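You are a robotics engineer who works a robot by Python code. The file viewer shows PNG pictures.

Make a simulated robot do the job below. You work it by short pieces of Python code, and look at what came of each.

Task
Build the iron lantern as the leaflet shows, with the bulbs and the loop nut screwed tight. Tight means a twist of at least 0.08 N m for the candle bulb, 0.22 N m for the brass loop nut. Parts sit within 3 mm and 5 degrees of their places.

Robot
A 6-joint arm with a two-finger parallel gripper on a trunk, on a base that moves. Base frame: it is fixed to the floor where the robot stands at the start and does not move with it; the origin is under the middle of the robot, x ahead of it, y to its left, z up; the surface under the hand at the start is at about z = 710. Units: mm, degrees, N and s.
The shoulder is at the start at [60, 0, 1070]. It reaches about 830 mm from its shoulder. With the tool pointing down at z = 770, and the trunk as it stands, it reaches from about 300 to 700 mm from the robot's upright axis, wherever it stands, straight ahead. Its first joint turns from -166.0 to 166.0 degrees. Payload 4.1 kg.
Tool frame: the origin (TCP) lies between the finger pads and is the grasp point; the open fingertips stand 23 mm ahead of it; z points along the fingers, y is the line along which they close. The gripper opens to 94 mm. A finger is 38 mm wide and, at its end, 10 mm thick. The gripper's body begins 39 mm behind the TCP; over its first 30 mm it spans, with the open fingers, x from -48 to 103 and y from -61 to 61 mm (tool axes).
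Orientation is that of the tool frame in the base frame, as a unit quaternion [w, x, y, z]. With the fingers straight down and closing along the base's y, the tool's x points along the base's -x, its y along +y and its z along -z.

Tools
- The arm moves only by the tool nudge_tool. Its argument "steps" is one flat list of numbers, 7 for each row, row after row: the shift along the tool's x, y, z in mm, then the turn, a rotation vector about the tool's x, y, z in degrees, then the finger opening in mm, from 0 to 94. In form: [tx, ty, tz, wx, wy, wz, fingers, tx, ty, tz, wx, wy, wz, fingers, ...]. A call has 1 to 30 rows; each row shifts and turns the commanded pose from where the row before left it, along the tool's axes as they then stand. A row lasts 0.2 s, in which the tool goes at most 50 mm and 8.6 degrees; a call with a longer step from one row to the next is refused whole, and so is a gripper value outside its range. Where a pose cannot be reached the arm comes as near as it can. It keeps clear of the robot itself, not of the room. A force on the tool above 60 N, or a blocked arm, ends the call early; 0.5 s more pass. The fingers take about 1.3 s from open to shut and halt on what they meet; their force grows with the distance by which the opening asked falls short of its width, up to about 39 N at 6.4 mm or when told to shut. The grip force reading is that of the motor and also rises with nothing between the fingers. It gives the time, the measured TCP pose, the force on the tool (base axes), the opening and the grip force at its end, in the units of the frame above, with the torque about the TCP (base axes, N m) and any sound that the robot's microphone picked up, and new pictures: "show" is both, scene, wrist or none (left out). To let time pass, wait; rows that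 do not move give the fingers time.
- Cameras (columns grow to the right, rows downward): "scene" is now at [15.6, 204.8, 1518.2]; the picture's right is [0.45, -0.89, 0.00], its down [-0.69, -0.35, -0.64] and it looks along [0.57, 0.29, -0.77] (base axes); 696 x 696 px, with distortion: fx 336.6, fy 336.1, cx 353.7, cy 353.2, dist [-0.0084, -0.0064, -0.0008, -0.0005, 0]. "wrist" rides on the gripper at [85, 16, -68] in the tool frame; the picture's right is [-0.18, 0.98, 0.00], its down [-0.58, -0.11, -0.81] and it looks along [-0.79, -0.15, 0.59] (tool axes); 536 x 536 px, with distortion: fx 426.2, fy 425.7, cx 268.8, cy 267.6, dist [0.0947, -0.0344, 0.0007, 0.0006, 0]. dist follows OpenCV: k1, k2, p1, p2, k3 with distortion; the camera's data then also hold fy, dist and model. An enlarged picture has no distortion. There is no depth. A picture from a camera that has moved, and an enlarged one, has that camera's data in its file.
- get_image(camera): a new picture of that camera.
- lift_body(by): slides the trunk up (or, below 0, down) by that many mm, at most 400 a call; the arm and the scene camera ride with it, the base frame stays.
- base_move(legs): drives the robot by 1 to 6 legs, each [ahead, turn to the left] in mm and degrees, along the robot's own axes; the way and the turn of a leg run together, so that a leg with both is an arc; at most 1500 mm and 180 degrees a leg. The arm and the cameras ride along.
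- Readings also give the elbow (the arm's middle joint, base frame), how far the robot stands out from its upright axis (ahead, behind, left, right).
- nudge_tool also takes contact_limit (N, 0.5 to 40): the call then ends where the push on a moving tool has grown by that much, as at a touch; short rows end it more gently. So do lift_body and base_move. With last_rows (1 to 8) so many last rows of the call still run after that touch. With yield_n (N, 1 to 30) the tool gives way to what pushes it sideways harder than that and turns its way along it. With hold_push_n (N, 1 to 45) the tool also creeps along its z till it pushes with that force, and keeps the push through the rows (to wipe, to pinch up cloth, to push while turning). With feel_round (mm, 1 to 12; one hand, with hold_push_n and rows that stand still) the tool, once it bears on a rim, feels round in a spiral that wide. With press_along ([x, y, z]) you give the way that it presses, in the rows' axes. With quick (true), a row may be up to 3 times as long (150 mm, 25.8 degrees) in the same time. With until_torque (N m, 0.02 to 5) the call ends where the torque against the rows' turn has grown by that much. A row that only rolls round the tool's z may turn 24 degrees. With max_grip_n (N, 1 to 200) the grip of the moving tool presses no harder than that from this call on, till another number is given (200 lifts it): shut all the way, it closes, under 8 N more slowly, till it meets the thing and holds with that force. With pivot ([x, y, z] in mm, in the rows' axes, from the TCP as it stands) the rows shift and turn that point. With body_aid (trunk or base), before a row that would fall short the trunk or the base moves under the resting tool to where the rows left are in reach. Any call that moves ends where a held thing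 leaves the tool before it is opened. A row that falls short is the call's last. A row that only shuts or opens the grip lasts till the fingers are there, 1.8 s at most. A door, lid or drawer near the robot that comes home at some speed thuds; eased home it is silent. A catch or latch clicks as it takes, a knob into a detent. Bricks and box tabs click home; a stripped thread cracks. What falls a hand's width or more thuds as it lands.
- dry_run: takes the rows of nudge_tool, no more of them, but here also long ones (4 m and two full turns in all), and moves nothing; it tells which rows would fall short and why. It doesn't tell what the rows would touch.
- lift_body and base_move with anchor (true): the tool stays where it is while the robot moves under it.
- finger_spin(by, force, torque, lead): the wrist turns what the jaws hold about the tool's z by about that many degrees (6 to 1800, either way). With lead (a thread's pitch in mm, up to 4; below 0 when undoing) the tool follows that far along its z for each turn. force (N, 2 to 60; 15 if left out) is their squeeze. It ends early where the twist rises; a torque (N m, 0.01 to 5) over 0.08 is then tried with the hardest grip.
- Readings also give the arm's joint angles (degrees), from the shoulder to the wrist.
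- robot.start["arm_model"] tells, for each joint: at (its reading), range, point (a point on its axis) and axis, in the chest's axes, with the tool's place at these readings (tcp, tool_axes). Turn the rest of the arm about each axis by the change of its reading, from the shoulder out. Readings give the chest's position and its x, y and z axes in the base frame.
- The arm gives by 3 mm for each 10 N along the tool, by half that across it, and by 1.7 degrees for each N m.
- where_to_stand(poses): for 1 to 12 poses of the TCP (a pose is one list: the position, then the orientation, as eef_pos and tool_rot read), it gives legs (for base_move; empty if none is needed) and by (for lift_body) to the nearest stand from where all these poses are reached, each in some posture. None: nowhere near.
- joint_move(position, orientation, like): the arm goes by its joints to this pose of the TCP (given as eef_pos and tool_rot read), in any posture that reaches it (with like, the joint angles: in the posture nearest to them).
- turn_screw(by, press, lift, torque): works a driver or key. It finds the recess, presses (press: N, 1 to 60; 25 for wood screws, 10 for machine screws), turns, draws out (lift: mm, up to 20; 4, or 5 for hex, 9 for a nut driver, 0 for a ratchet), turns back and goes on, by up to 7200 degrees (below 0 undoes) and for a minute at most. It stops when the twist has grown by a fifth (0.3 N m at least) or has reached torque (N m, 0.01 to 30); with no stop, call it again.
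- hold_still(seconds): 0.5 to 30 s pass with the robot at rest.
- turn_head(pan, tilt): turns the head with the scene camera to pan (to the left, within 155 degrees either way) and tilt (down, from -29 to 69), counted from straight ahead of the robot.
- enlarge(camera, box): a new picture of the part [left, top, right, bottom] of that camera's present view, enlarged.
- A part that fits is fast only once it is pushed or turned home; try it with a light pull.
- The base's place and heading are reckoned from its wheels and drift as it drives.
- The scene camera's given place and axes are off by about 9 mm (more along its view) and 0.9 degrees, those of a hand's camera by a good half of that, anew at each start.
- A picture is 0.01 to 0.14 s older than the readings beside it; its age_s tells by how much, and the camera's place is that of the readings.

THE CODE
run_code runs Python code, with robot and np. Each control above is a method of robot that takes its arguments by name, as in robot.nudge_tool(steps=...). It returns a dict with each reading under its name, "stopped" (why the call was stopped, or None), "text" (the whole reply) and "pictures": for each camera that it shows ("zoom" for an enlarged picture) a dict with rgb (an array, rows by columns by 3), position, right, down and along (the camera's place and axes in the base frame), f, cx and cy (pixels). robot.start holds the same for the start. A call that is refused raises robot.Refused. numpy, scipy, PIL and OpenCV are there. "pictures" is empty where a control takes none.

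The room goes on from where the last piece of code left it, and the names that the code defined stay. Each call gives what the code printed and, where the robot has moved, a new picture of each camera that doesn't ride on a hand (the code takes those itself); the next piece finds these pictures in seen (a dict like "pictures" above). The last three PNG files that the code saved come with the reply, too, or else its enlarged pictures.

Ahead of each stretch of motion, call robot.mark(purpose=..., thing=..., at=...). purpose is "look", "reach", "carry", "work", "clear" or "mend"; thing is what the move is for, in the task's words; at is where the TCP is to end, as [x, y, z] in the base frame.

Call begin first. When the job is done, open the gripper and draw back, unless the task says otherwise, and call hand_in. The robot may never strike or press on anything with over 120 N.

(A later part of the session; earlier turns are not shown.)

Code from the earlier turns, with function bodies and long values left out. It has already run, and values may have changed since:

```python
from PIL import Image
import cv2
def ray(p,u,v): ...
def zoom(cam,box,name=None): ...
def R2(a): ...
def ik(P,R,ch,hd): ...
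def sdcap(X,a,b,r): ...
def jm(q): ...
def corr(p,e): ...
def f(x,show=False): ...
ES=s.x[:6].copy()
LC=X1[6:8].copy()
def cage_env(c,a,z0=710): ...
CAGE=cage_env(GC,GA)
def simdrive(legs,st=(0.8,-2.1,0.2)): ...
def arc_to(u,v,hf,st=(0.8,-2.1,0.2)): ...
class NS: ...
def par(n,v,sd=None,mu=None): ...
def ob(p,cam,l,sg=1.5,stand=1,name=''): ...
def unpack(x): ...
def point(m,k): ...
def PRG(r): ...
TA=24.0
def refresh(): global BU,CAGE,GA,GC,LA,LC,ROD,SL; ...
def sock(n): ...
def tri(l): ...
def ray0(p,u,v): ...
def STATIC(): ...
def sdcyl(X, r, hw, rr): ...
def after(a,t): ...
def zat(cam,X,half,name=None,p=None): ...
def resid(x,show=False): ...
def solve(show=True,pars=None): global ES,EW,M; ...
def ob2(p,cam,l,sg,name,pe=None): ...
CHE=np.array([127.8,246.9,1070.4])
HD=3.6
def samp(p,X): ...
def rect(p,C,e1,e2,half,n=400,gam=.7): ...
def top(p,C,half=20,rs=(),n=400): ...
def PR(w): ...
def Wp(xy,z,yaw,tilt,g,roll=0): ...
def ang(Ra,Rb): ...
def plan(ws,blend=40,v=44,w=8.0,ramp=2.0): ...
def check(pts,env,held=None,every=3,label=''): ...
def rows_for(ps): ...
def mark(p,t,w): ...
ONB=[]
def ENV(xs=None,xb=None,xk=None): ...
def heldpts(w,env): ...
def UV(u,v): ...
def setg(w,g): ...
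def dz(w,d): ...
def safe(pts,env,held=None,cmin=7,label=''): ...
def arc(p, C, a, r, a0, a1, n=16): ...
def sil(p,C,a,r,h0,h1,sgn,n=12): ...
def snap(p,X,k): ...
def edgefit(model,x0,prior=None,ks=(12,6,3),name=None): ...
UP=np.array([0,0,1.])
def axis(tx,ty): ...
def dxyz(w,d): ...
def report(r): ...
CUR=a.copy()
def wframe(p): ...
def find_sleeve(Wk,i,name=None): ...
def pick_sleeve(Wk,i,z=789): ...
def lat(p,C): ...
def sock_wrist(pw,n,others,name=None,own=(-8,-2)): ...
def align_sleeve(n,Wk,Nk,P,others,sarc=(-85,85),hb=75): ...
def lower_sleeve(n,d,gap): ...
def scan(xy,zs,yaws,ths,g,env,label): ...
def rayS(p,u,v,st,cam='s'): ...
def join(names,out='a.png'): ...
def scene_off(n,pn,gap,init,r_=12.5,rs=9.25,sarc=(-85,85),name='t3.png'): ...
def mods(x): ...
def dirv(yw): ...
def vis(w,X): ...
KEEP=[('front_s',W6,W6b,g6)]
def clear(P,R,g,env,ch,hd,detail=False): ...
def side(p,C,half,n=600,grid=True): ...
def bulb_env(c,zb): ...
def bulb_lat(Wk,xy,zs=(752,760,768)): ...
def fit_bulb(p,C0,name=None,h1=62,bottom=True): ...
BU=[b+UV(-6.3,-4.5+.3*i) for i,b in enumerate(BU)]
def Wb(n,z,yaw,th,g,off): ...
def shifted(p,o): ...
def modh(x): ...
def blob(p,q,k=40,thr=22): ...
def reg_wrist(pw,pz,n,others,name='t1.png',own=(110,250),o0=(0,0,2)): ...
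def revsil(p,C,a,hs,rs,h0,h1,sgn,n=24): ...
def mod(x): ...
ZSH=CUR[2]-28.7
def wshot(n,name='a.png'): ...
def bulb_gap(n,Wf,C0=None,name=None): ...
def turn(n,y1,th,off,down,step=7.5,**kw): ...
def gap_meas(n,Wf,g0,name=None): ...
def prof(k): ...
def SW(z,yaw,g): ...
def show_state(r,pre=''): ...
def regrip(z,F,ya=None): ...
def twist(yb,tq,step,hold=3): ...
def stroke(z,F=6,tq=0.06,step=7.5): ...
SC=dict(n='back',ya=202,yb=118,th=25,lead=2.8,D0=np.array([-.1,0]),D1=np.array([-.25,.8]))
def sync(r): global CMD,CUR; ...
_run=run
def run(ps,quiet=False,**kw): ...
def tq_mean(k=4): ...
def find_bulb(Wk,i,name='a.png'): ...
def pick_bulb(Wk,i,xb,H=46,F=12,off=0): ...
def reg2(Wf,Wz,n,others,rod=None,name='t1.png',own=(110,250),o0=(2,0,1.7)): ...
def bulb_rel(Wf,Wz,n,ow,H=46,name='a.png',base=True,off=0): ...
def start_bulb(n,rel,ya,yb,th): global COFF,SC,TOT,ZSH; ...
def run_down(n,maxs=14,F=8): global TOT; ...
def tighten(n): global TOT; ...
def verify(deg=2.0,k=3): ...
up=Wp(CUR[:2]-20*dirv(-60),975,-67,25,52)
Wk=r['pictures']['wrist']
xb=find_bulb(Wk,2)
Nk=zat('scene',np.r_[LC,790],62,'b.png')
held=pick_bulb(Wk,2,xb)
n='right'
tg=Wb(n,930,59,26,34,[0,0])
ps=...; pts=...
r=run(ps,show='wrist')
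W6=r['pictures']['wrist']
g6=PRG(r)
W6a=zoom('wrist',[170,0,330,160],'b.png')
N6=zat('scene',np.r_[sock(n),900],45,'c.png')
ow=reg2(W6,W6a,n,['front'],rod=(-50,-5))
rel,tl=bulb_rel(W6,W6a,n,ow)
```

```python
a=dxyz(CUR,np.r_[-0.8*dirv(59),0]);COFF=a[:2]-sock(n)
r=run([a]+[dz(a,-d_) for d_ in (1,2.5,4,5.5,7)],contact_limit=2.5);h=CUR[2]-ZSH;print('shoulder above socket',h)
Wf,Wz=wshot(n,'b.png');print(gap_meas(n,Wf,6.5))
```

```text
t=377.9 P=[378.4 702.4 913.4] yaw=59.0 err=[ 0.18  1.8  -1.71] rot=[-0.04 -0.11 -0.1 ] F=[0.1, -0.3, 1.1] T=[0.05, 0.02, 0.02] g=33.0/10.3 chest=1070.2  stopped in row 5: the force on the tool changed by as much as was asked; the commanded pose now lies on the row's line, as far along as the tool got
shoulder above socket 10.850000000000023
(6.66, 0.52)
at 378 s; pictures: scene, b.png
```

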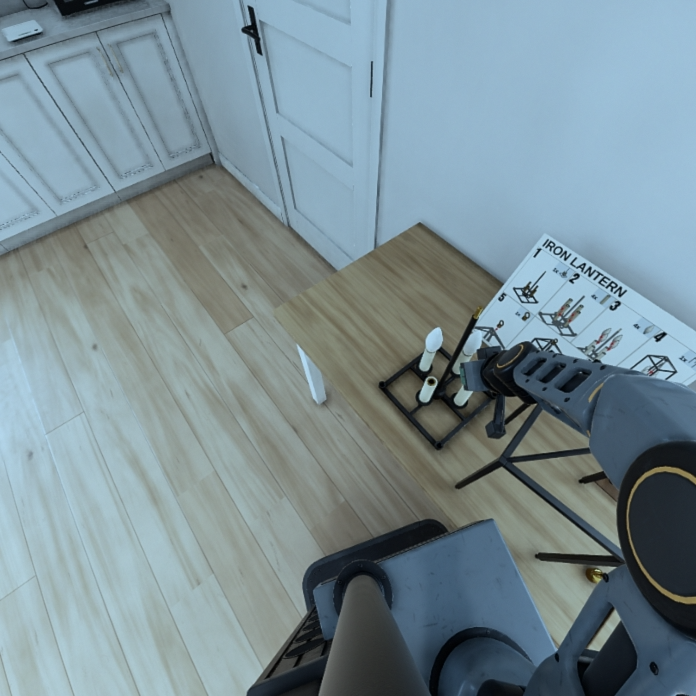

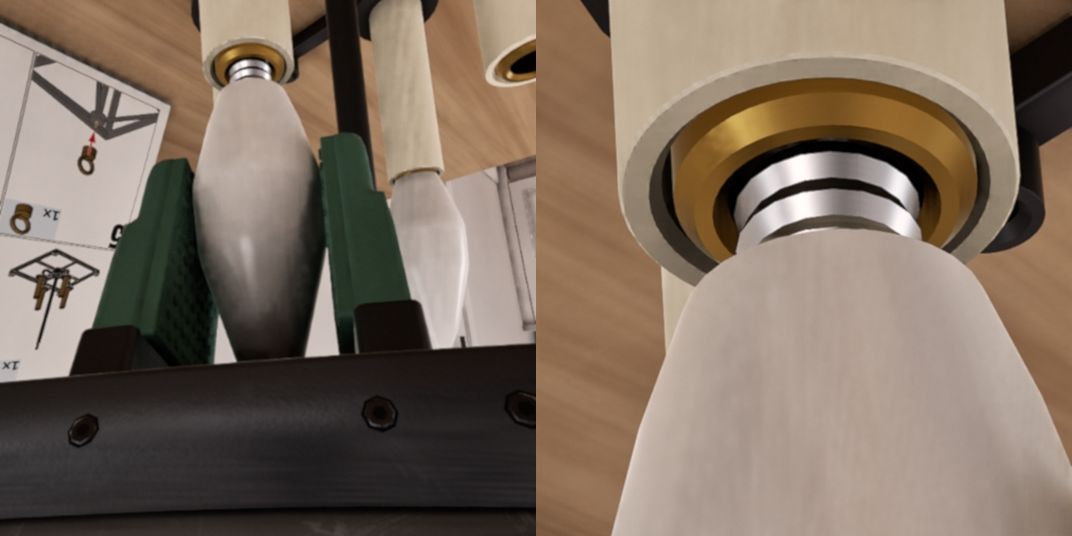

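```python
CUR=a.copy();CUR[:3]=[378.3,701.0,913.0];CMD=list(PR(CUR));COFF=CUR[:2]-sock(n);ZSH=CUR[2]-7.5;y0=CUR[3];yb=27
ps=np.array([dz(CUR,-1)]+[SW(CUR[2]-1-2.5*(y0-yb)/360*s,y0+(yb-y0)*s,0) for s in prof(6)])
mark('work','candle bulb',ps[-1])
r=run(np.vstack([ps,ps[-1],ps[-1]]),until_torque=0.12,show='wrist');TOT=y0-CUR[3]
print('gap',gap_meas(n,r['pictures']['wrist'],6));wshot(n,'a.png')
b=dz(CUR,2.4);r=run([b,b,b],show='wrist');print('gap',gap_meas(n,r['pictures']['wrist'],6));wshot(n,'b.png')
```

```text
t=379.8 P=[378.8 702.1 913.2] yaw=27.0 err=[0.5  1.1  1.42] rot=[ 0.09 -0.31 -0.23] F=[-1.1, -0.3, 0.9] T=[-0.02, -0.09, -0.01] g=33.0/10.8 chest=1070.2 {'mean force': [-1.95, 0.71, 0.71]} 
gap (5.98, 0.43)
t=380.5 P=[378.8 702.  913.2] yaw=27.0 err=[ 0.5   1.   -0.98] rot=[ 0.07 -0.34 -0.08] F=[-2.6, 2.7, -4.7] T=[0.05, -0.07, 0.01] g=33.0/10.5 chest=1070.1 {'mean force': [-2.8, 3.37, -5.28]} 
gap (6.3, 0.49)
at 381 s; pictures: scene, a.png, b.png
```

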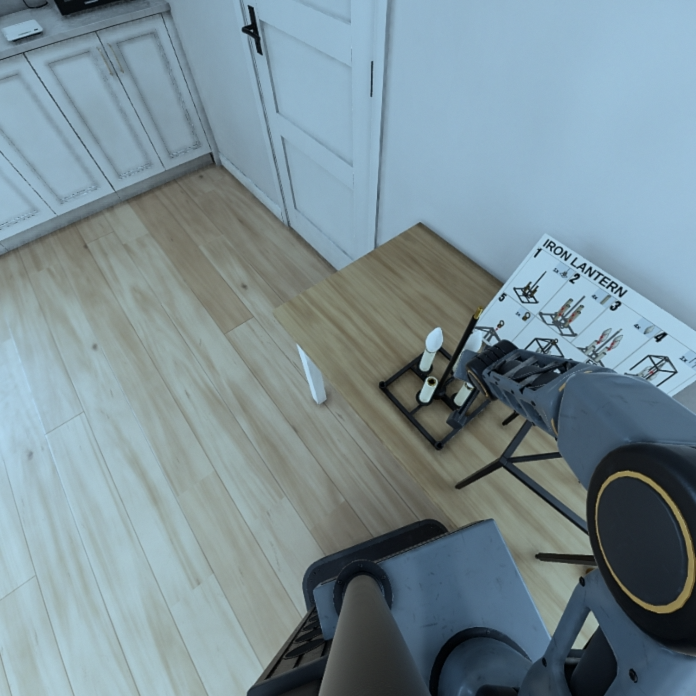

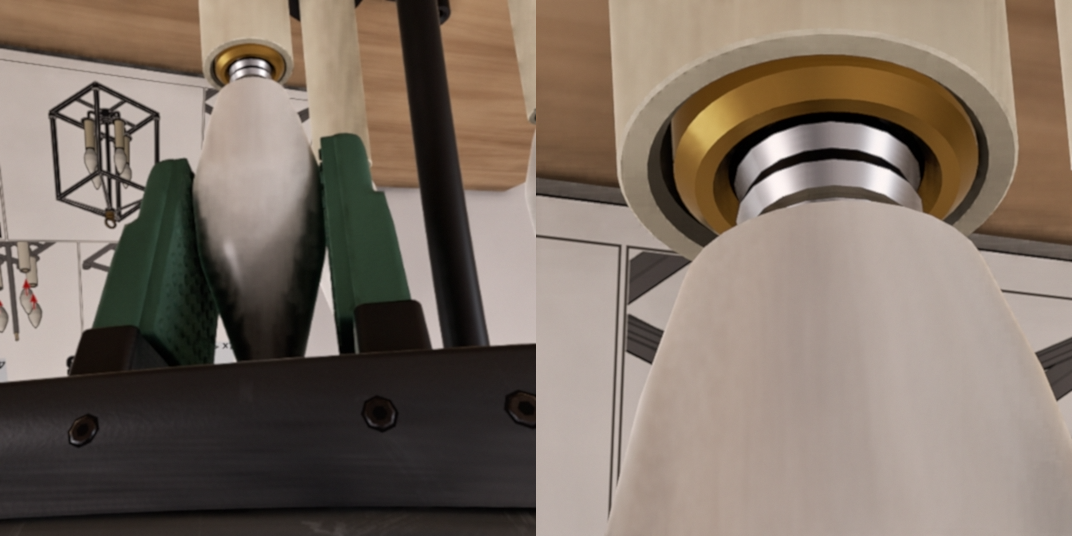

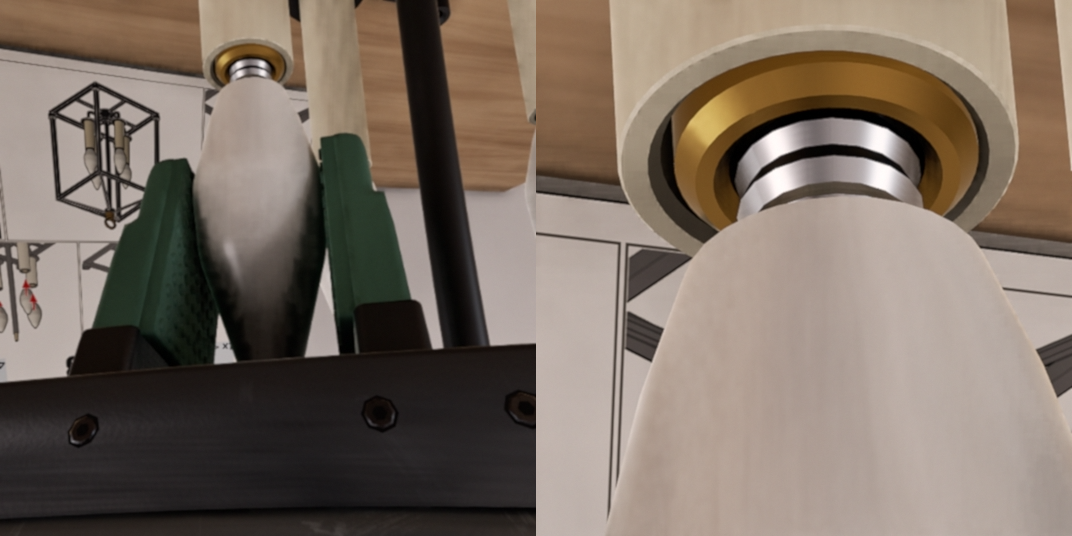

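```python
def toolplane(p,P,R,u,v):
    o,d=ray(p,u,v);o=R.T@(o-P);d=R.T@d;nn=np.array([-16,85,0.]);X=o-d*(o@nn)/(d@nn);return X
Nq=zat('scene',PR(CUR)[0]+PR(CUR)[1]@[60,10,-85],45);pq=corr(Nq,ES);P,R=PR(CUR);P=P-[1.2,1.3,0]
e1=R@np.array([85,16,0.])/np.hypot(85,16);im=rect(pq,P+R@[0,0,-85]+e1*65,e1,R[:,2],50,700,.55).copy()
T_=lambda r_,z_:(int((r_-15)*7),int((z_+135)*7))
for s_ in np.linspace(0,1,8): cv2.circle(im,T_(35.5+s_*54,-98+s_*16),56,(255,0,0),1)
Image.fromarray(np.hstack([im[:696],Nq['rgb']])).save('a.png')
print('view dir in tool',R.T@(P-pq['position'])/np.linalg.norm(P-pq['position']))
for yw in (90,100,112):
    P2,R2_=PR(SW(913.5,yw,45));Xt=(CAGE[:,:3]-P2)@R2_;i=np.argmin(np.abs(Xt@np.array([-16,85,0.])/86.5)+1000*(np.linalg.norm(Xt,axis=1)>170)+1000*(np.abs(CAGE[:,2]-985)>2));print(yw,'bar centre in tool',Xt[i])
```

```text
view dir in tool [-0.09 -0.14  0.99]
90 bar centre in tool [  74.92   16.86 -115.88]
100 bar centre in tool [  71.37   12.89 -114.15]
112 bar centre in tool [  71.94   12.81 -114.43]
at 381 s; pictures: a.png
```

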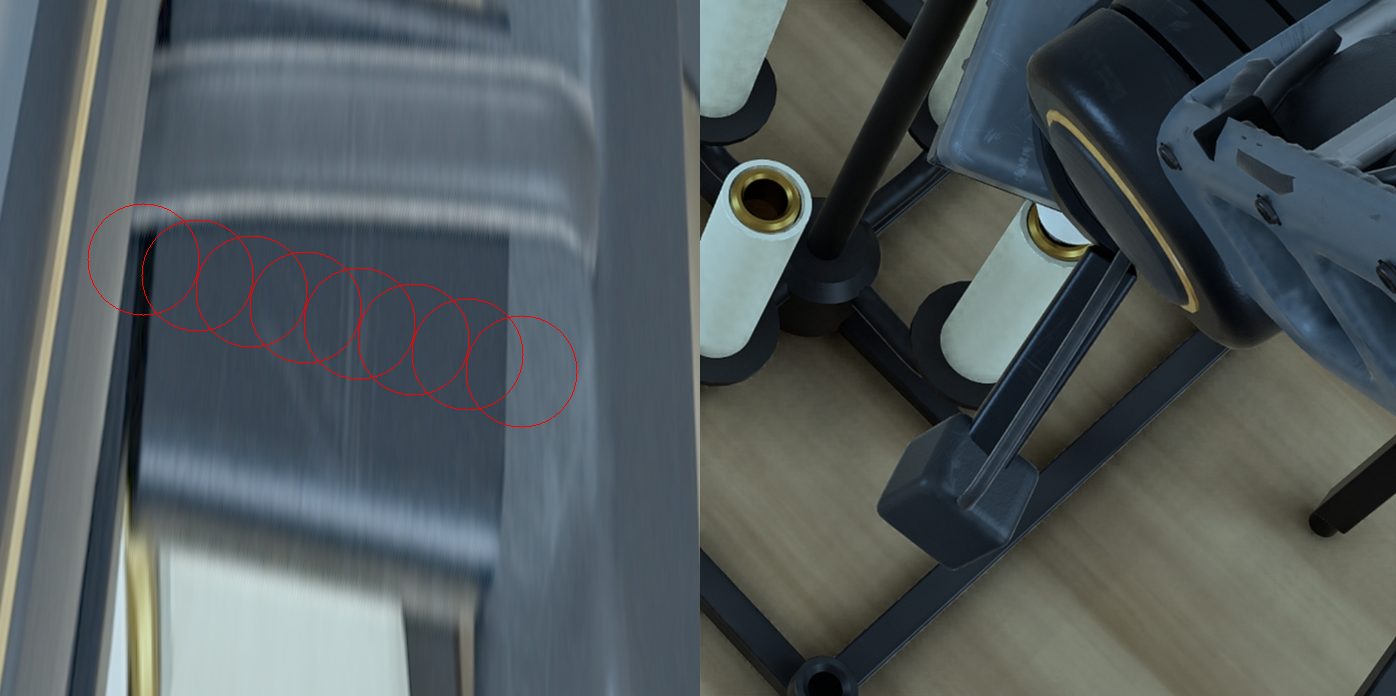

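```python
k=[q for q in KEEP if q[0]=='b1 over'][0];P,R,_=k[3];P=P-[0.5,1,0];pq=corr(k[4],ES)
print('view',R.T@(P-pq['position'])/np.linalg.norm(P-pq['position']))
print('cable',[toolplane(pq,P,R,*q) for q in ((2,168),(50,153),(100,145))],'bar',[toolplane(pq,P,R,*q) for q in ((2,208),(60,190),(120,168))])
```

```text
view [0.06 0.48 0.88]
cable [array([  62.56,   11.78, -109.75]), array([  49.99,    9.41, -110.91]), array([  38.2 ,    7.19, -108.76])] bar [array([ 69.07,  13.  , -91.45]), array([ 53.44,  10.06, -93.04]), array([ 37.16,   6.99, -96.18])]
at 381 s; pictures: none, as the robot has not moved
```

```python
_clear2=clear
CAB=np.array([(36,7,-108),(50,9.4,-111),(63,12,-110),(78,14.5,-103),(88,16,-88)],float)
def clear(P,R,g,env,ch,hd,detail=False):
    m,q,D=_clear2(P,R,g,env,ch,hd,True);Xt=(env[:,:3]-P)@R
    m['lead']=float(min((sdcap(Xt,CAB[i],CAB[i+1],2.5)-env[:,3]).min() for i in range(4)))
    if detail: return m,q,D
    k=min(m,key=m.get);return m[k],k,q,D
for z,ths in ((913,(26,)),(911,(29,30)),(910,(31,32,33,34)),(906,(28,30,32))):
    scan(sock('right')+COFF,(z,),(20,24,30,40,55,70,80,90,100,106,112),ths,45,ENV(xk='right'),f'z{z}')
```

```text
z913 26 20:5bod/419/34 24:7bod/416/33 30:10fin/414/33 40:9fin/412/32 55:12fin/413/33 70:15lea/421/34 80:6lea/430/36 90:1lea/440/39 100:-2lea/451/42 106:-2lea/459/43 112:-1lea/467/45
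z911 29 20:7bod/411/32 24:9bod/409/32 30:10fin/406/31 40:8fin/403/30 55:12fin/405/31 70:16lea/414/33 80:8lea/424/35 90:3lea/435/38 100:1lea/448/41 106:0lea/456/43 112:1lea/465/45
z911 30 20:8bod/409/32 24:10fin/406/31 30:10fin/403/30 40:8fin/401/30 55:12fin/403/30 70:15wri/412/32 80:8lea/422/35 90:3lea/433/37 100:1lea/447/41 106:1lea/456/43 112:2lea/465/45
z910 31 20:8bod/407/31 24:10fin/404/31 30:10fin/401/30 40:8fin/398/29 55:11fin/400/30 70:12wri/410/32 80:9wri/420/34 90:5lea/432/37 100:3lea/446/40 106:3lea/455/42 112:4lea/464/45
z910 32 20:9bod/405/31 24:10fin/402/30 30:10fin/398/29 40:8fin/396/29 55:11fin/398/29 70:10wri/408/31 80:6wri/418/34 90:4wri/431/37 100:4lea/445/40 106:4lea/454/42 112:4lea/464/45
z910 33 20:10bod/402/30 24:10fin/399/30 30:10fin/396/29 40:8fin/393/28 55:11fin/395/29 70:7wri/406/31 80:4wri/416/33 90:2wri/429/36 100:2wri/444/40 106:3wri/454/42 112:5wri/463/45
z910 34 20:11bod/400/30 24:10fin/397/29 30:10fin/393/28 40:8fin/390/24 55:11fin/393/28 70:6wri/404/30 80:1wri/414/33 90:-1wri/428/36 100:-0wri/443/40 106:1wri/453/42 112:3wri/463/44
z906 28 20:6bod/414/33 24:9bod/411/32 30:10fin/409/32 40:9fin/406/31 55:12fin/408/31 70:18wri/417/33 80:10lea/426/35 90:6lea/437/38 100:4lea/449/41 106:4lea/457/43 112:4lea/466/45
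z906 30 20:8bod/409/32 24:10fin/407/31 30:10fin/403/30 40:8fin/401/30 55:12fin/403/30 70:12wri/412/32 80:9wri/422/35 90:7lea/434/37 100:6lea/447/41 106:5lea/456/43 112:6lea/465/45
z906 32 20:9bod/405/31 24:10fin/402/30 30:10fin/398/29 40:8fin/396/29 55:11fin/398/29 70:8wri/408/31 80:4wri/418/34 90:2wri/431/37 100:2wri/445/40 106:3wri/454/42 112:5wri/464/45
at 381 s; pictures: none, as the robot has not moved
```

```python
SC.update(ya=80,yb=24,th=29,ez=0.7,D0=np.array([-.3,.2]),D1=np.array([-.3,.2]));ZSH-=1.0
safe(np.array([SW(z,y,45) for z in (ZSH+7.3,ZSH) for y in np.linspace(80,24,28)]),ENV(xk=n))
mark('work','candle bulb',SW(ZSH,SC['yb'],0))
r=run_down(n,4)
```

```text
clear (7.6, 'lead', array([631., 487., 912.])) held - reach 424 jointmargin 30 q6 -93 79 maxjump 167
t=387.9 F0=[-0.37  0.33 -0.16] yaw 24.0 z 910.7 grip 33.6/5.0 F=[-2.57, -2.13, -0.07] T=[-0.06, 0.03, -0.01] 
   gap 6.24 expected 5.59 turned 88.0 err [ 0.4  -0.1   1.31]
t=394.4 F0=[-0.85 -0.21  0.23] yaw 24.0 z 910.0 grip 33.5/10.3 F=[-1.93, 1.05, 0.0] T=[0.02, 0.02, 0.01] 
   gap 5.57 expected 5.2 turned 144.0 err [ 1.31 -0.14  1.61]
t=401.1 F0=[-0.28 -0.07  0.21] yaw 24.0 z 909.3 grip 33.7/5.2 F=[-0.74, 0.82, -0.18] T=[0.03, -0.01, 0.01] 
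   gap 4.12 expected 4.81 turned 200.0 err [ 0.24 -0.77  1.89]
t=408.0 F0=[-0.05 -0.19  0.06] yaw 24.0 z 908.6 grip 33.6/6.9 F=[0.49, -1.14, -0.26] T=[0.03, -0.04, -0.02] 
   gap 4.42 expected 4.42 turned 256.0 err [ 0.73 -1.27  2.18]
at 408 s; pictures: scene, a.png
```

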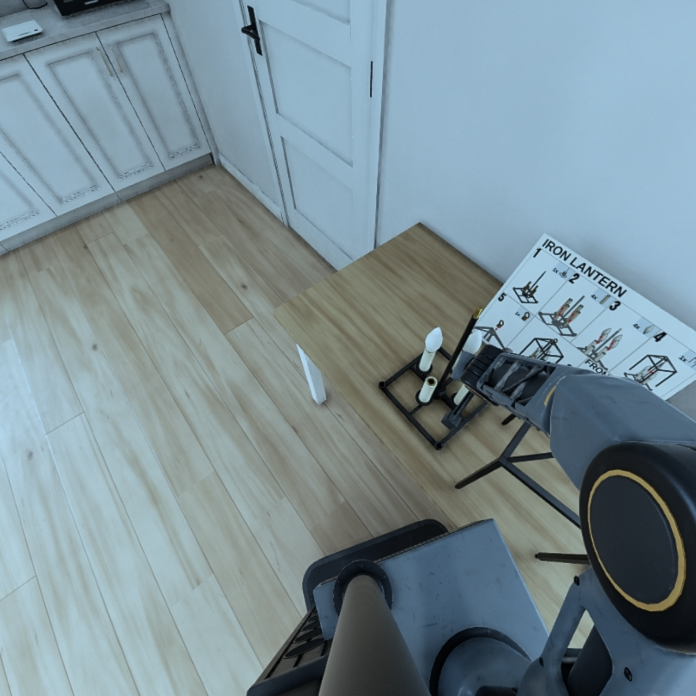

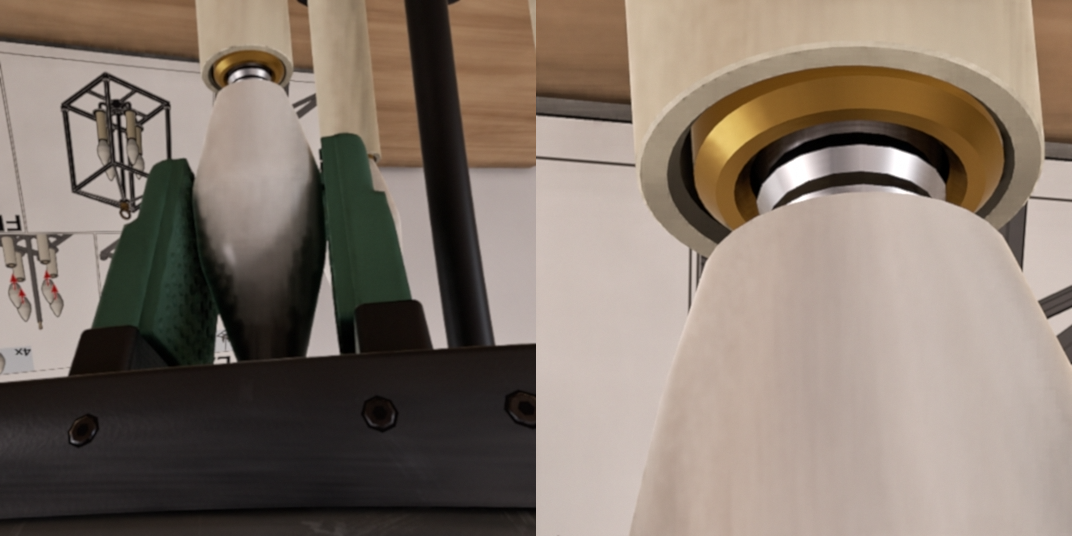

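```python
r=run_down(n,5)
if not r['stopped']:
    SC['ya']=84
    safe(np.array([SW(z,y,45) for z in (ZSH+7.5-TOT*2.5/360,ZSH) for y in np.linspace(84,24,28)]),ENV(xk=n),cmin=6.5)
    r=run_down(n)
```

```text
t=415.2 F0=[-0.1  -0.11  0.4 ] yaw 24.0 z 907.9 grip 33.5/9.5 F=[0.65, 1.76, -0.12] T=[0.04, -0.11, 0.0] 
   gap 3.43 expected 4.03 turned 312.0 err [ 0.97 -1.13  2.86]
t=422.5 F0=[ 0.6   0.01 -0.22] yaw 24.0 z 907.1 grip 33.6/5.5 F=[0.6, -2.35, -0.21] T=[-0.05, -0.03, 0.01] 
   gap 4.21 expected 3.64 turned 368.0 err [-0.51 -0.74  2.43]
t=430.1 F0=[-0.32 -0.07  0.75] yaw 24.0 z 906.7 grip 33.7/6.2 F=[-2.28, -0.11, 0.27] T=[-0.03, -0.02, -0.01] 
   gap 3.73 expected 3.26 turned 424.0 err [ 0.12 -1.36  2.14]
t=437.4 F0=[-0.73  0.06  0.07] yaw 24.0 z 906.4 grip 33.2/8.3 F=[0.7, 0.78, 0.2] T=[-0.02, -0.02, 0.04] 
   gap 2.21 expected 2.87 turned 480.0 err [ 0.29 -0.55  2.41]
t=445.1 F0=[0.58 0.76 0.14] yaw 24.0 z 905.9 grip 33.3/8.1 F=[0.64, 1.89, 0.37] T=[0.0, 0.01, 0.01] 
   gap 1.98 expected 2.48 turned 536.0 err [ 0.41 -1.14  2.96]
 clear (7.3, 'lead', array([630., 487., 908.])) held - reach 428 jointmargin 30 q6 -96 79 maxjump 171
t=452.2 F0=[-0.15 -0.24  0.06] yaw 24.0 z 905.2 grip 33.7/3.8 F=[-2.66, -0.59, 0.02] T=[-0.05, 0.01, -0.01] 
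   gap 2.58 expected 2.06 turned 596.0 err [ 0.33 -0.57  3.29]
t=459.4 F0=[-0.12  0.56 -0.15] yaw 24.0 z 904.5 grip 33.7/7.2 F=[-0.61, -0.1, -0.22] T=[0.06, 0.08, 0.0] 
   gap 1.11 expected 1.64 turned 656.0 err [ 1.95 -1.9   2.42]
t=466.6 F0=[0.21 0.15 0.11] yaw 24.0 z 904.3 grip 33.3/7.3 F=[-0.19, -0.49, 0.42] T=[-0.06, -0.09, -0.01] 
   gap 0.62 expected 1.23 turned 716.0 err [ 0.03 -2.79  3.47]
t=474.7 F0=[-0.05  0.08 -0.11] yaw 24.0 z 903.5 grip 33.3/10.1 F=[0.05, -0.67, 0.08] T=[-0.01, -0.08, 0.0] 
   gap 1.57 expected 0.81 turned 776.0 err [ 0.55 -2.23  2.67]
t=482.5 F0=[ 0.22 -0.08  0.56] yaw 24.0 z 903.3 grip 33.1/9.8 F=[0.24, 0.51, 3.41] T=[0.01, 0.0, 0.02] 
   gap 0.9 expected 0.39 turned 836.0 err [ 0.24 -2.15  4.38]
t=490.9 F0=[0.28 0.16 0.3 ] yaw 24.0 z 902.1 grip 33.3/8.2 F=[2.03, 1.51, 0.72] T=[-0.04, -0.08, 0.03] 
   gap -0.09 expected -0.02 turned 896.0 err [ 0.81 -1.71  3.55]
t=498.9 F0=[0.33 0.14 0.19] yaw 24.0 z 901.8 grip 33.3/7.9 F=[-0.67, 0.01, 1.05] T=[-0.01, -0.02, 0.03] 
   gap -0.95 expected -0.44 turned 956.0 err [ 0.57 -1.89  4.13]
t=506.3 F0=[-0.05 -0.36  0.23] yaw 24.0 z 901.1 grip 33.7/5.5 F=[-0.88, -0.79, 0.25] T=[-0.05, 0.01, 0.0] 
   gap -0.39 expected -0.86 turned 1016.0 err [-0.35 -2.89  5.12]
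at 506 s; pictures: scene, a.png
```

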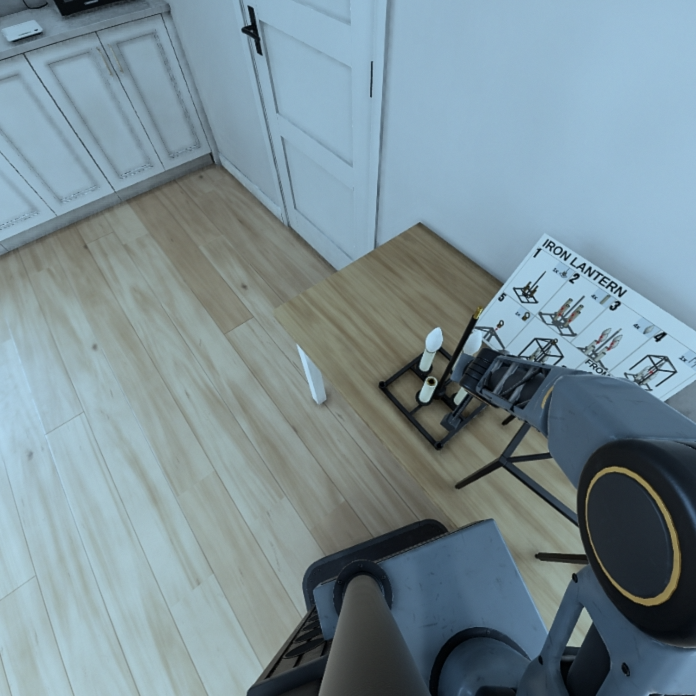

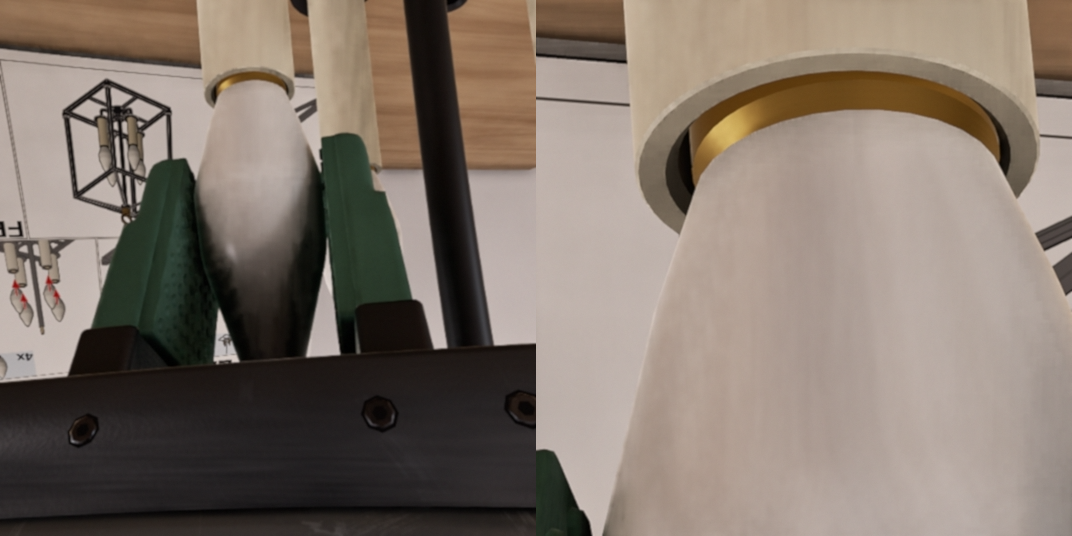

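```python
err=np.array(r['eef_pos'])-CMD[0];print('measured rel socket',np.array(r['eef_pos'])[:2]-sock(n),SC)
err=np.array([0.3,-2.2,4.5])
safe(np.array([dxyz(SW(901,y,45 if y>24 else 34),err) for y in np.linspace(87,21,30)]),ENV(xk=n),cmin=6)
regrip(ZSH+7.5-TOT*2.5/360-SC['ez'],11,ya=87)
r=twist(21,0.135,3.0,hold=2);TOT+=87-CUR[3];show_state(r,f'turned {TOT:.0f}')
if r['stopped'] and CUR[3]>22.5: verify()
wshot(n)
```

```text
measured rel socket [-0.36 -0.38] {'n': 'right', 'ya': 84, 'yb': 24, 'th': 29, 'lead': 2.5, 'D0': array([-0.4 ,  0.31]), 'D1': array([-1.16,  0.2 ]), 'ez': np.float64(4.48888888888877)}
 clear (6.8, 'lead', array([630., 485., 906.])) held - reach 430 jointmargin 30 q6 -99 83 maxjump 59
t=515.7 P=[378.1 698.5 905.1] yaw=21.0 err=[ 0.99 -2.69  5.1 ] rot=[ -0.01   0.04 -42.28] F=[-0.9, -0.5, -0.2] T=[0.03, 0.03, 0.07] g=33.5/10.2 chest=1070.2  stopped in row 23: the torque grew by the amount asked; the commanded pose is now the measured one
t=515.7 turned 1124 yaw -21.3 z 905.1 grip 33.5/10.2 F=[-0.9, -0.5, -0.2] T=[0.03, 0.03, 0.07]
at 516 s; pictures: scene, a.png
```

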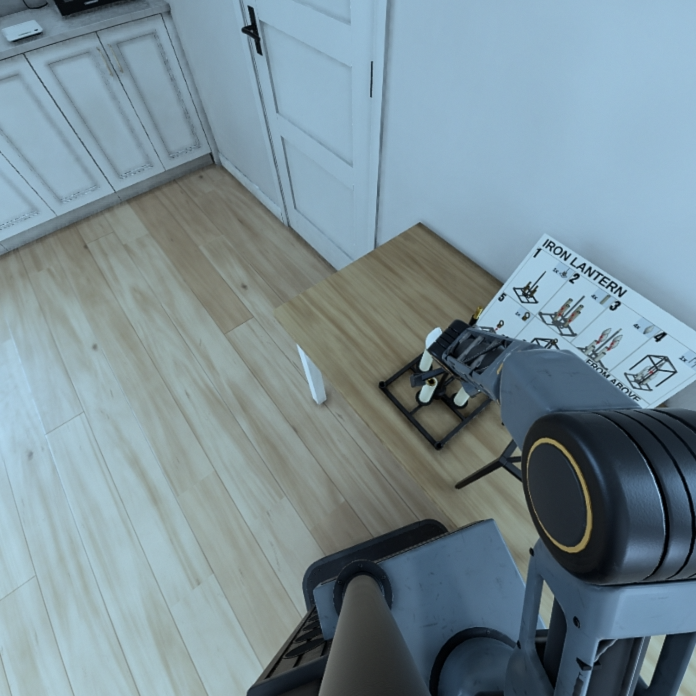

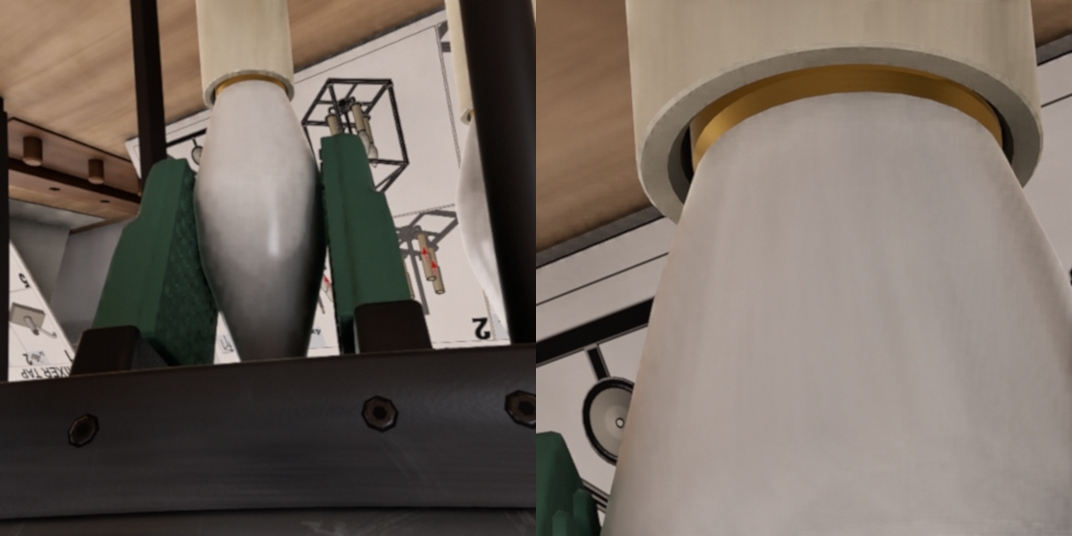

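```python
print(r['text'])
for yw in (20,10,0,-10,-21.3):
    w=CUR.copy();w[3]=yw;w[:2]-=[-.4,-.3];print(yw,{k:round(v,1) for k,v in clear(*PR(w),34,ENV(xk=n),CHE,HD,True)[0].items() if v<30},ik(*PR(w),CHE,HD)[0])
for yw in (24,30,36,42,48,54,60,70): w=CUR.copy();w[3]=yw;print(yw,ik(*PR(w),CHE,HD)[0])
Nq=zat('scene',np.r_[LC,790],62);Image.fromarray(np.hstack([Nk['rgb'],Nq['rgb']])).save('a.png')
Wf=robot.get_image(camera='wrist')['pictures']['wrist'];pw=corr(Wf,EW)
def mod(x): return [(pw,sil(pw,np.r_[x[:2],M.zs],UP,6,30,70,s_,10)) for s_ in (1,-1)]
x,e,sd=edgefit(mod,LC+[-1,2],[3,3],ks=(16,8,3),name='b.png');Pw,Rw=wframe(Wf);print('rod in tool frame',Rw.T@(np.r_[x,Pw[2]+60]-Pw),e,sd)
```

```text
t: 515.7
eef_pos: [378.1, 698.5, 905.1]
tool_rot: [0.25, -0.023, 0.968, 0.006]
wrist_force: [-0.9, -0.5, -0.2]
ft_torque: [0.03, 0.03, 0.07]
grip_width: 33.5
gripper_force: 10.2
joint angles: [-73.3, 36.8, 0.0, 104.2, -46.1, 40.3, 110.5]
elbow: [234.5, 460.6, 1300.8]
joints allow a turn about the tool's z of: [60.0, -280.0]
trunk travel left (down, up): [-500.0, 90.0]
robot x, y, heading: [128.5, 243.8, 3.8]
stands out: [305.0, 261.0, 492.0, 268.0]
chest position: [128.0, 247.7, 1070.2]
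chest axes: [[0.998, 0.0625, 0.0], [-0.0625, 0.998, -0.0002], [0.0, 0.0002, 1.0]]
head pan, tilt: [71.9, 60.0]
stopped in row 23: the torque grew by the amount asked; the commanded pose is now the measured one
20 {'body': 9.0, 'finger': 18.0} [-68.02  30.96 115.2  -59.88  15.06  83.6 ]
10 {'body': 4.4, 'finger': 20.3} [-69.75  31.95 113.32 -58.27  21.19  92.09]
0 {'body': 4.0, 'finger': 21.0, 'flange': 24.1, 'wrist': 28.6} [-71.18  33.25 110.88 -54.88  27.33  98.62]
-10 {'body': 2.8, 'finger': 19.8, 'flange': 18.3, 'wrist': 20.7} [-72.27  34.8  107.95 -50.89  33.43 104.32]
-21.3 {'body': -0.5, 'finger': 16.5, 'flange': 12.6, 'wrist': 11.2, 'cable': 27.6} [-73.08  36.79 104.16 -46.19  40.22 110.35]
24 [-67.3   30.6  115.86 -59.55  12.64  79.21]
30 [-66.1   30.25 116.53 -55.91   9.11  69.39]
36 [-64.85  30.02 116.95 -43.66   5.92  50.91]
42 [-63.57  29.94 117.12  -8.18   3.99   9.18]
48 [-62.29  29.98 117.03  35.68   5.08 -40.92]
54 [-61.03  30.16 116.69  53.38   8.03 -64.85]
60 [-59.81  30.47 116.1   58.88  11.49 -76.55]
70 [-57.93  31.28 114.6   59.7   17.54 -87.59]
rod in tool frame [-10.17  53.   -62.85] 0.27003746108593235 [2.82 1.11]
at 516 s; pictures: a.png, b.png
```

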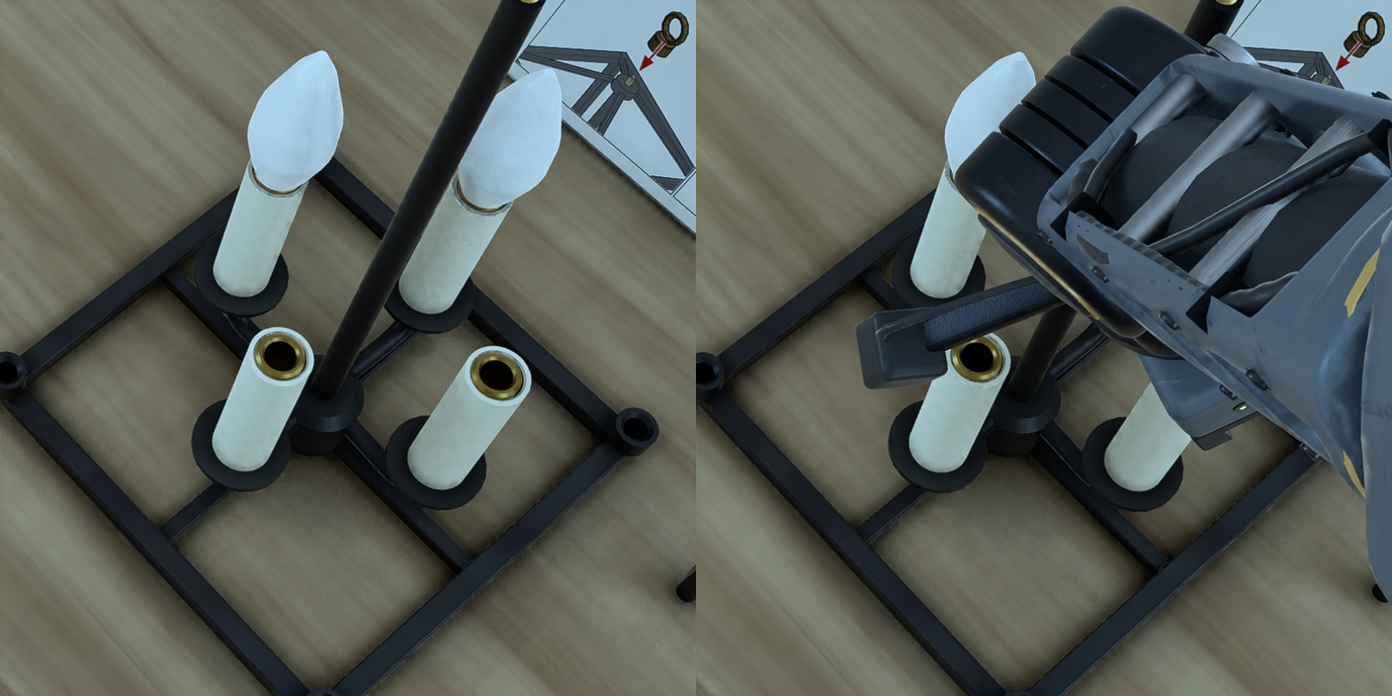

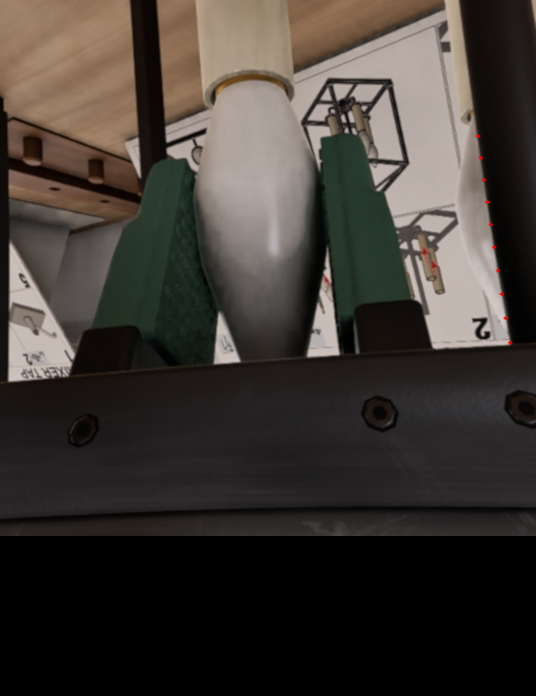

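```python
def run(ps,quiet=False,**kw):
    ps=np.atleast_2d(ps);nn=len(ps);nch=-(-nn//30);sz=-(-nn//nch)
    for i in range(0,nn,sz):
        r=_run(ps[i:i+sz],quiet,**kw)
        if 'commanded pose is now the measured' in r['text']: sync(r)
        P,R,g=PRG(r)
        if np.linalg.norm(P-CMD[0])>9 or ang(R,CMD[1])>2.5 or 'short' in r['text']:
            print(r['text']);sync(r);raise RuntimeError('pose not reached')
        if r['stopped']: break
    return r
ps=[]
for s in prof(9):
    w=setg(CUR,45);w[3]+=(30-CUR[3])*s;w[4]-=3*s;w[2]+=1.5*s;w[:2]+=UV(0,-2.0)*np.sin(np.pi*min(1,s+.2))*(s<.8);ps.append(w)
check(np.array(ps),ENV(xk=n),every=1)
mark('mend','candle bulb',ps[-1])
run([setg(CUR,45)],quiet=True);r=run(ps)
r=run([setg(CUR,0)],max_grip_n=11)
y0=CUR[3];ps=[]
for d_ in (1,3,5,7,9,11): w=CUR.copy();w[3]-=d_;ps.append(w)
mark('work','candle bulb',ps[-1])
r=run(ps,until_torque=0.13);print('turned',y0-CUR[3])
if r['stopped']: verify(1.6)
wshot(n)
```

```text
clear (2.3, 'body', array([630., 483., 905.])) held - reach 450 jointmargin 32 q6 108 48 maxjump 13
t=518.6 P=[378.1 699.1 907. ] yaw=30.0 err=[0.  0.6 0.4] rot=[ 0.18 -0.11 -0.02] F=[-0.3, 0.8, 0.0] T=[-0.04, -0.03, 0.04] g=45.5/0.0 chest=1070.2  
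t=519.9 P=[378.2 699.3 906.5] yaw=30.0 err=[ 0.1  0.8 -0.1] rot=[ 0.   -0.07  0.06] F=[0.8, -1.0, 1.0] T=[-0.05, 0.02, 0.0] g=33.5/6.2 chest=1070.2 {'mean force': [-0.12, -0.09, -0.03]} 
t=522.2 P=[378.1 699.2 906.6] yaw=23.2 err=[0.  0.7 0. ] rot=[-0.01  0.02 -0.01] F=[0.0, -0.2, 0.3] T=[0.02, -0.06, 0.0] g=33.6/6.6 chest=1070.2  stopped in row 6: the torque grew by the amount asked; the commanded pose is now the measured one
turned 6.81452001253739
t=522.9 P=[378.1 699.2 906.6] yaw=21.6 err=[0. 0. 0.] rot=[ 0.13 -0.08  0.6 ] F=[0.3, -1.4, 1.1] T=[0.05, 0.01, 0.11] g=33.6/10.4 chest=1070.2  
twist [0.11, 0.08, 0.1] 0.09666666666666668
at 524 s; pictures: scene, a.png
```

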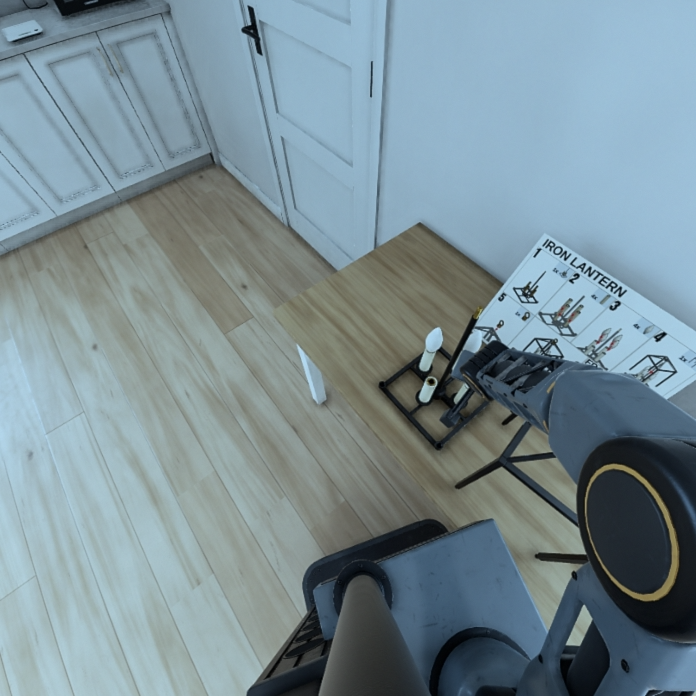

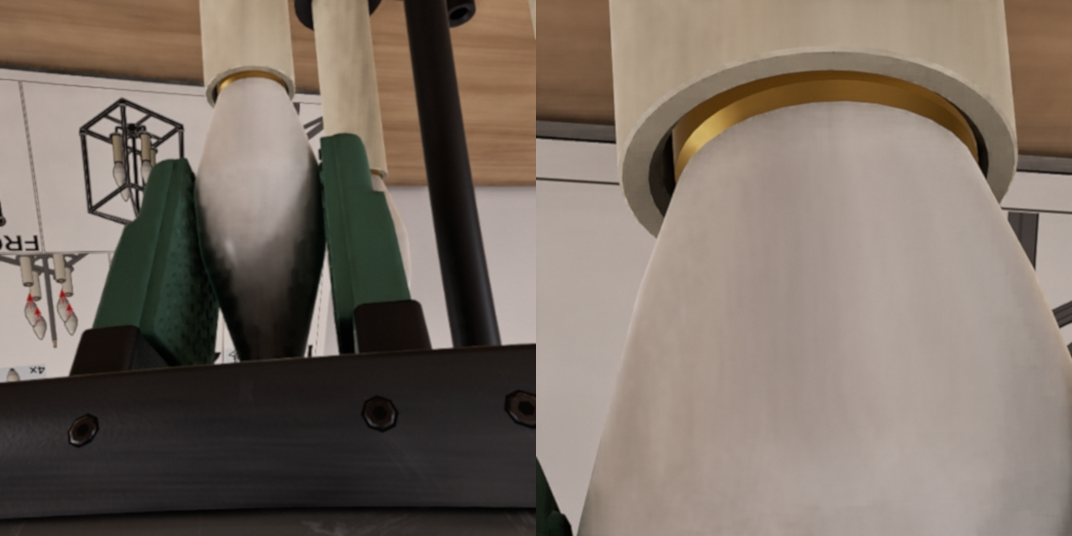

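```python
verify(1.6,4)
```

```text
t=524.6 P=[378.1 699.3 906.6] yaw=20.0 err=[0.  0.1 0. ] rot=[-0.   -0.12  0.65] F=[0.9, 0.1, 0.1] T=[0.03, 0.01, 0.13] g=33.6/10.2 chest=1070.2  
twist [0.13, 0.17, 0.16, 0.18] 0.16000000000000003
at 526 s; pictures: scene
```

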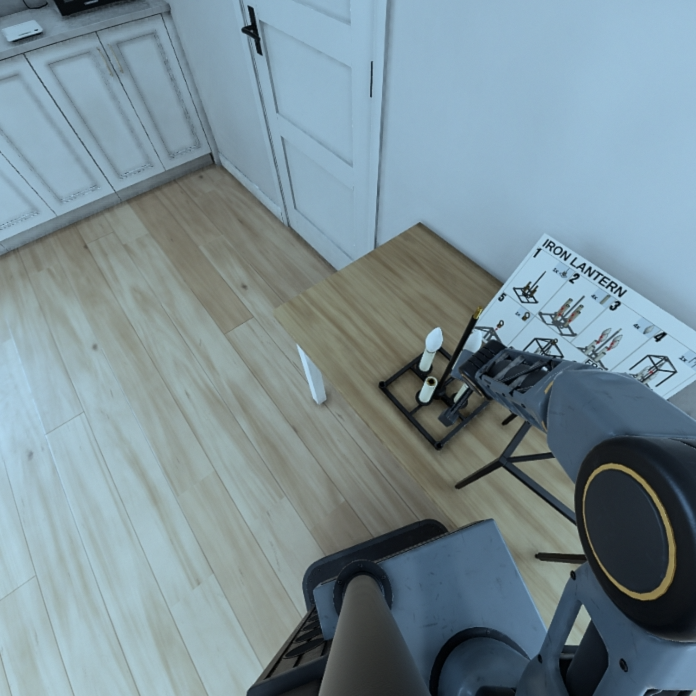

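```python
ONB.append('right');COFF=np.array([0.6,0.4])
def jcheck(ps):
    Q=np.array([ik(*PR(w),CHE,HD)[0] for w in np.vstack([CUR,ps])]);d=np.abs(np.diff(Q,axis=0)).max(0);print('min q5',Q[:,4].min().round(1),'max step per row',d.round());return Q[:,4].min(),d.max()
scan(BU[3],(773,800,840),(-5,0,5,10),(33,35,37,40),52,ENV(xb=3),'b3')
for th in (22,25,28,31,36):
    o=[]
    for yw in (-75,-70,-65,-60,-50,-40,-20,0,20,30,40,50,60,65,70):
        c,k,q,D=clear(*PR(Wp(sock('front')+COFF,909,yw,th,43)),43,ENV(xk='front'),CHE,HD);o.append(f'{yw}:{c:.0f}{k[:2]}/{q[4]:.0f}/{q[5]:.0f}')
    print(th,' '.join(o))
up=Wp(CUR[:2]-18*dirv(45),972,24,24,48)
ps,pts=plan([setg(CUR,45),up,Wp(sock('right')+UV(-10,-14),1085,28,20,50),Wp(UV(700,300),1125,22,24,52),Wp(UV(850,75),1045,8,30,52),Wp(BU[3]-70*dirv(3),880,3,36,52),Wp(BU[3]-22*dirv(3),798,3,36,52)],blend=[25,50,100,90,40])
check(pts,ENV(xk='right',xb=3));check(pts,bulb_env(CUR[:2],860),label='own bulb');print(len(ps));jcheck(ps)
```

```text
b3 33 -5:-1elb/649/24 0:-3elb/650/22 5:-6elb/651/19 10:17fin/654/-99
b3 35 -5:11elb/645/29 0:10elb/646/28 5:7elb/647/26 10:2elb/650/22
b3 37 -5:17fin/641/32 0:17fin/642/32 5:16elb/643/31 10:12elb/646/28
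b3 40 -5:17fin/635/34 0:17fin/636/33 5:17fin/638/33 10:17fin/641/32
22 -75:2bo/67/142 -70:4bo/65/139 -65:6bo/63/135 -60:10bo/62/132 -50:11fi/58/125 -40:13fi/53/118 -20:18bo/44/104 0:21bo/34/88 20:18bo/24/66 30:17bo/20/51 40:13fi/17/32 50:11fi/15/7 60:10bo/16/-19 65:6bo/17/-31 70:4bo/18/-42
25 -75:3bo/70/143 -70:6bo/68/140 -65:9bo/66/137 -60:12fi/64/134 -50:11fi/60/127 -40:12fi/55/121 -20:21bo/44/108 0:24bo/34/94 20:21bo/23/75 30:17fi/18/62 40:12fi/13/41 50:11fi/11/10 60:12fi/12/-26 65:9bo/13/-40 70:6bo/15/-52
28 -75:5bo/73/144 -70:8bo/71/141 -65:11bo/69/138 -60:12fi/66/135 -50:10fi/62/129 -40:12fi/57/124 -20:21fi/45/112 0:25fi/34/101 20:21fi/22/86 30:16fi/16/75 40:12fi/10/56 50:10fi/7/16 60:12fi/8/-39 65:11bo/10/-56 70:8bo/13/-67
31 -75:7bo/76/145 -70:10bo/74/142 -65:12fi/71/139 -60:12fi/69/137 -50:10fi/64/131 -40:11fi/58/126 -20:20fi/47/116 0:24fi/34/107 20:20fi/21/97 30:16fi/15/91 40:11fi/9/81 50:10fi/3/42 60:12fi/5/-71 65:12fi/8/-81 70:10bo/12/-87
36 -75:11bo/81/146 -70:12fi/79/143 -65:12fi/76/141 -60:12fi/73/138 -50:9fi/68/134 -40:11fi/62/130 -20:19fi/49/122 0:24fi/36/117 20:19fi/23/115 30:15fi/16/118 40:11fi/10/127 50:9fi/6/163 60:12fi/7/-141 65:12fi/10/-128 70:12fi/13/-121
 clear (6.4, 'body', array([630., 485., 907.])) held - reach 618 jointmargin 32 q6 68 -30 maxjump 4
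own bulb clear (4.8, 'finger', array([627., 482., 923.])) held - reach 618 jointmargin 32 q6 68 -30 maxjump 4
23
min q5 16.4 max step per row [ 6.  8. 10. 11.  8. 14.]
at 526 s; pictures: none, as the robot has not moved
```

```python
up=Wp(CUR[:2]-18*dirv(40),972,24,24,48)
ps,pts=plan([setg(CUR,47),up,Wp(sock('right')+UV(-10,-14),1085,28,20,50),Wp(UV(700,300),1125,22,24,52),Wp(UV(850,75),1045,6,30,52),Wp(BU[3]-70*dirv(0),880,0,37,52),Wp(BU[3]-22*dirv(0),795,0,37,52)],blend=[25,50,100,90,40])
safe(pts,ENV(xk='right',xb=3),cmin=6);check(pts,bulb_env(CUR[:2],860),label='own bulb');assert jcheck(ps)[0]>12
print(robot.dry_run(steps=[float(x) for x in rows_for(np.vstack([ps,Wp(BU[3]+UV(3,0),772,0,37,52)])).ravel()])['text'])
mark('clear','candle bulb',up)
run([setg(CUR,47)],quiet=True);ps[:5,6]=47;ps[5:,6]=52
mark('reach','candle bulb',Wp(BU[3],773,0,0,0))
r=run(ps,show='wrist');Wk=r['pictures']['wrist'];KEEP.append(('b3',Wk,None,PRG(r)))
xb=find_bulb(Wk,3)
Nk=zat('scene',np.r_[LC,790],62,'b.png')
```

```text
clear (6.4, 'body', array([630., 485., 907.])) held - reach 615 jointmargin 32 q6 68 -24 maxjump 4
own bulb clear (5.9, 'finger', array([626., 482., 923.])) held - reach 615 jointmargin 32 q6 68 -24 maxjump 4
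min q5 13.5 max step per row [ 6.  8. 10. 11.  8. 14.]
every row is in reach
t=532.0 P=[864.7 456.9 795.2] yaw=0.0 err=[0.88 2.58 0.2 ] rot=[0.29 0.08 0.21] F=[0.8, -1.6, 0.6] T=[0.02, -0.04, 0.0] g=52.2/0.1 chest=1070.2  
bulb 3 [2.09 1.29 0.03] 0.27168439105838404 [0.31 0.09 0.13]
at 532 s; pictures: scene, a.png, b.png
```

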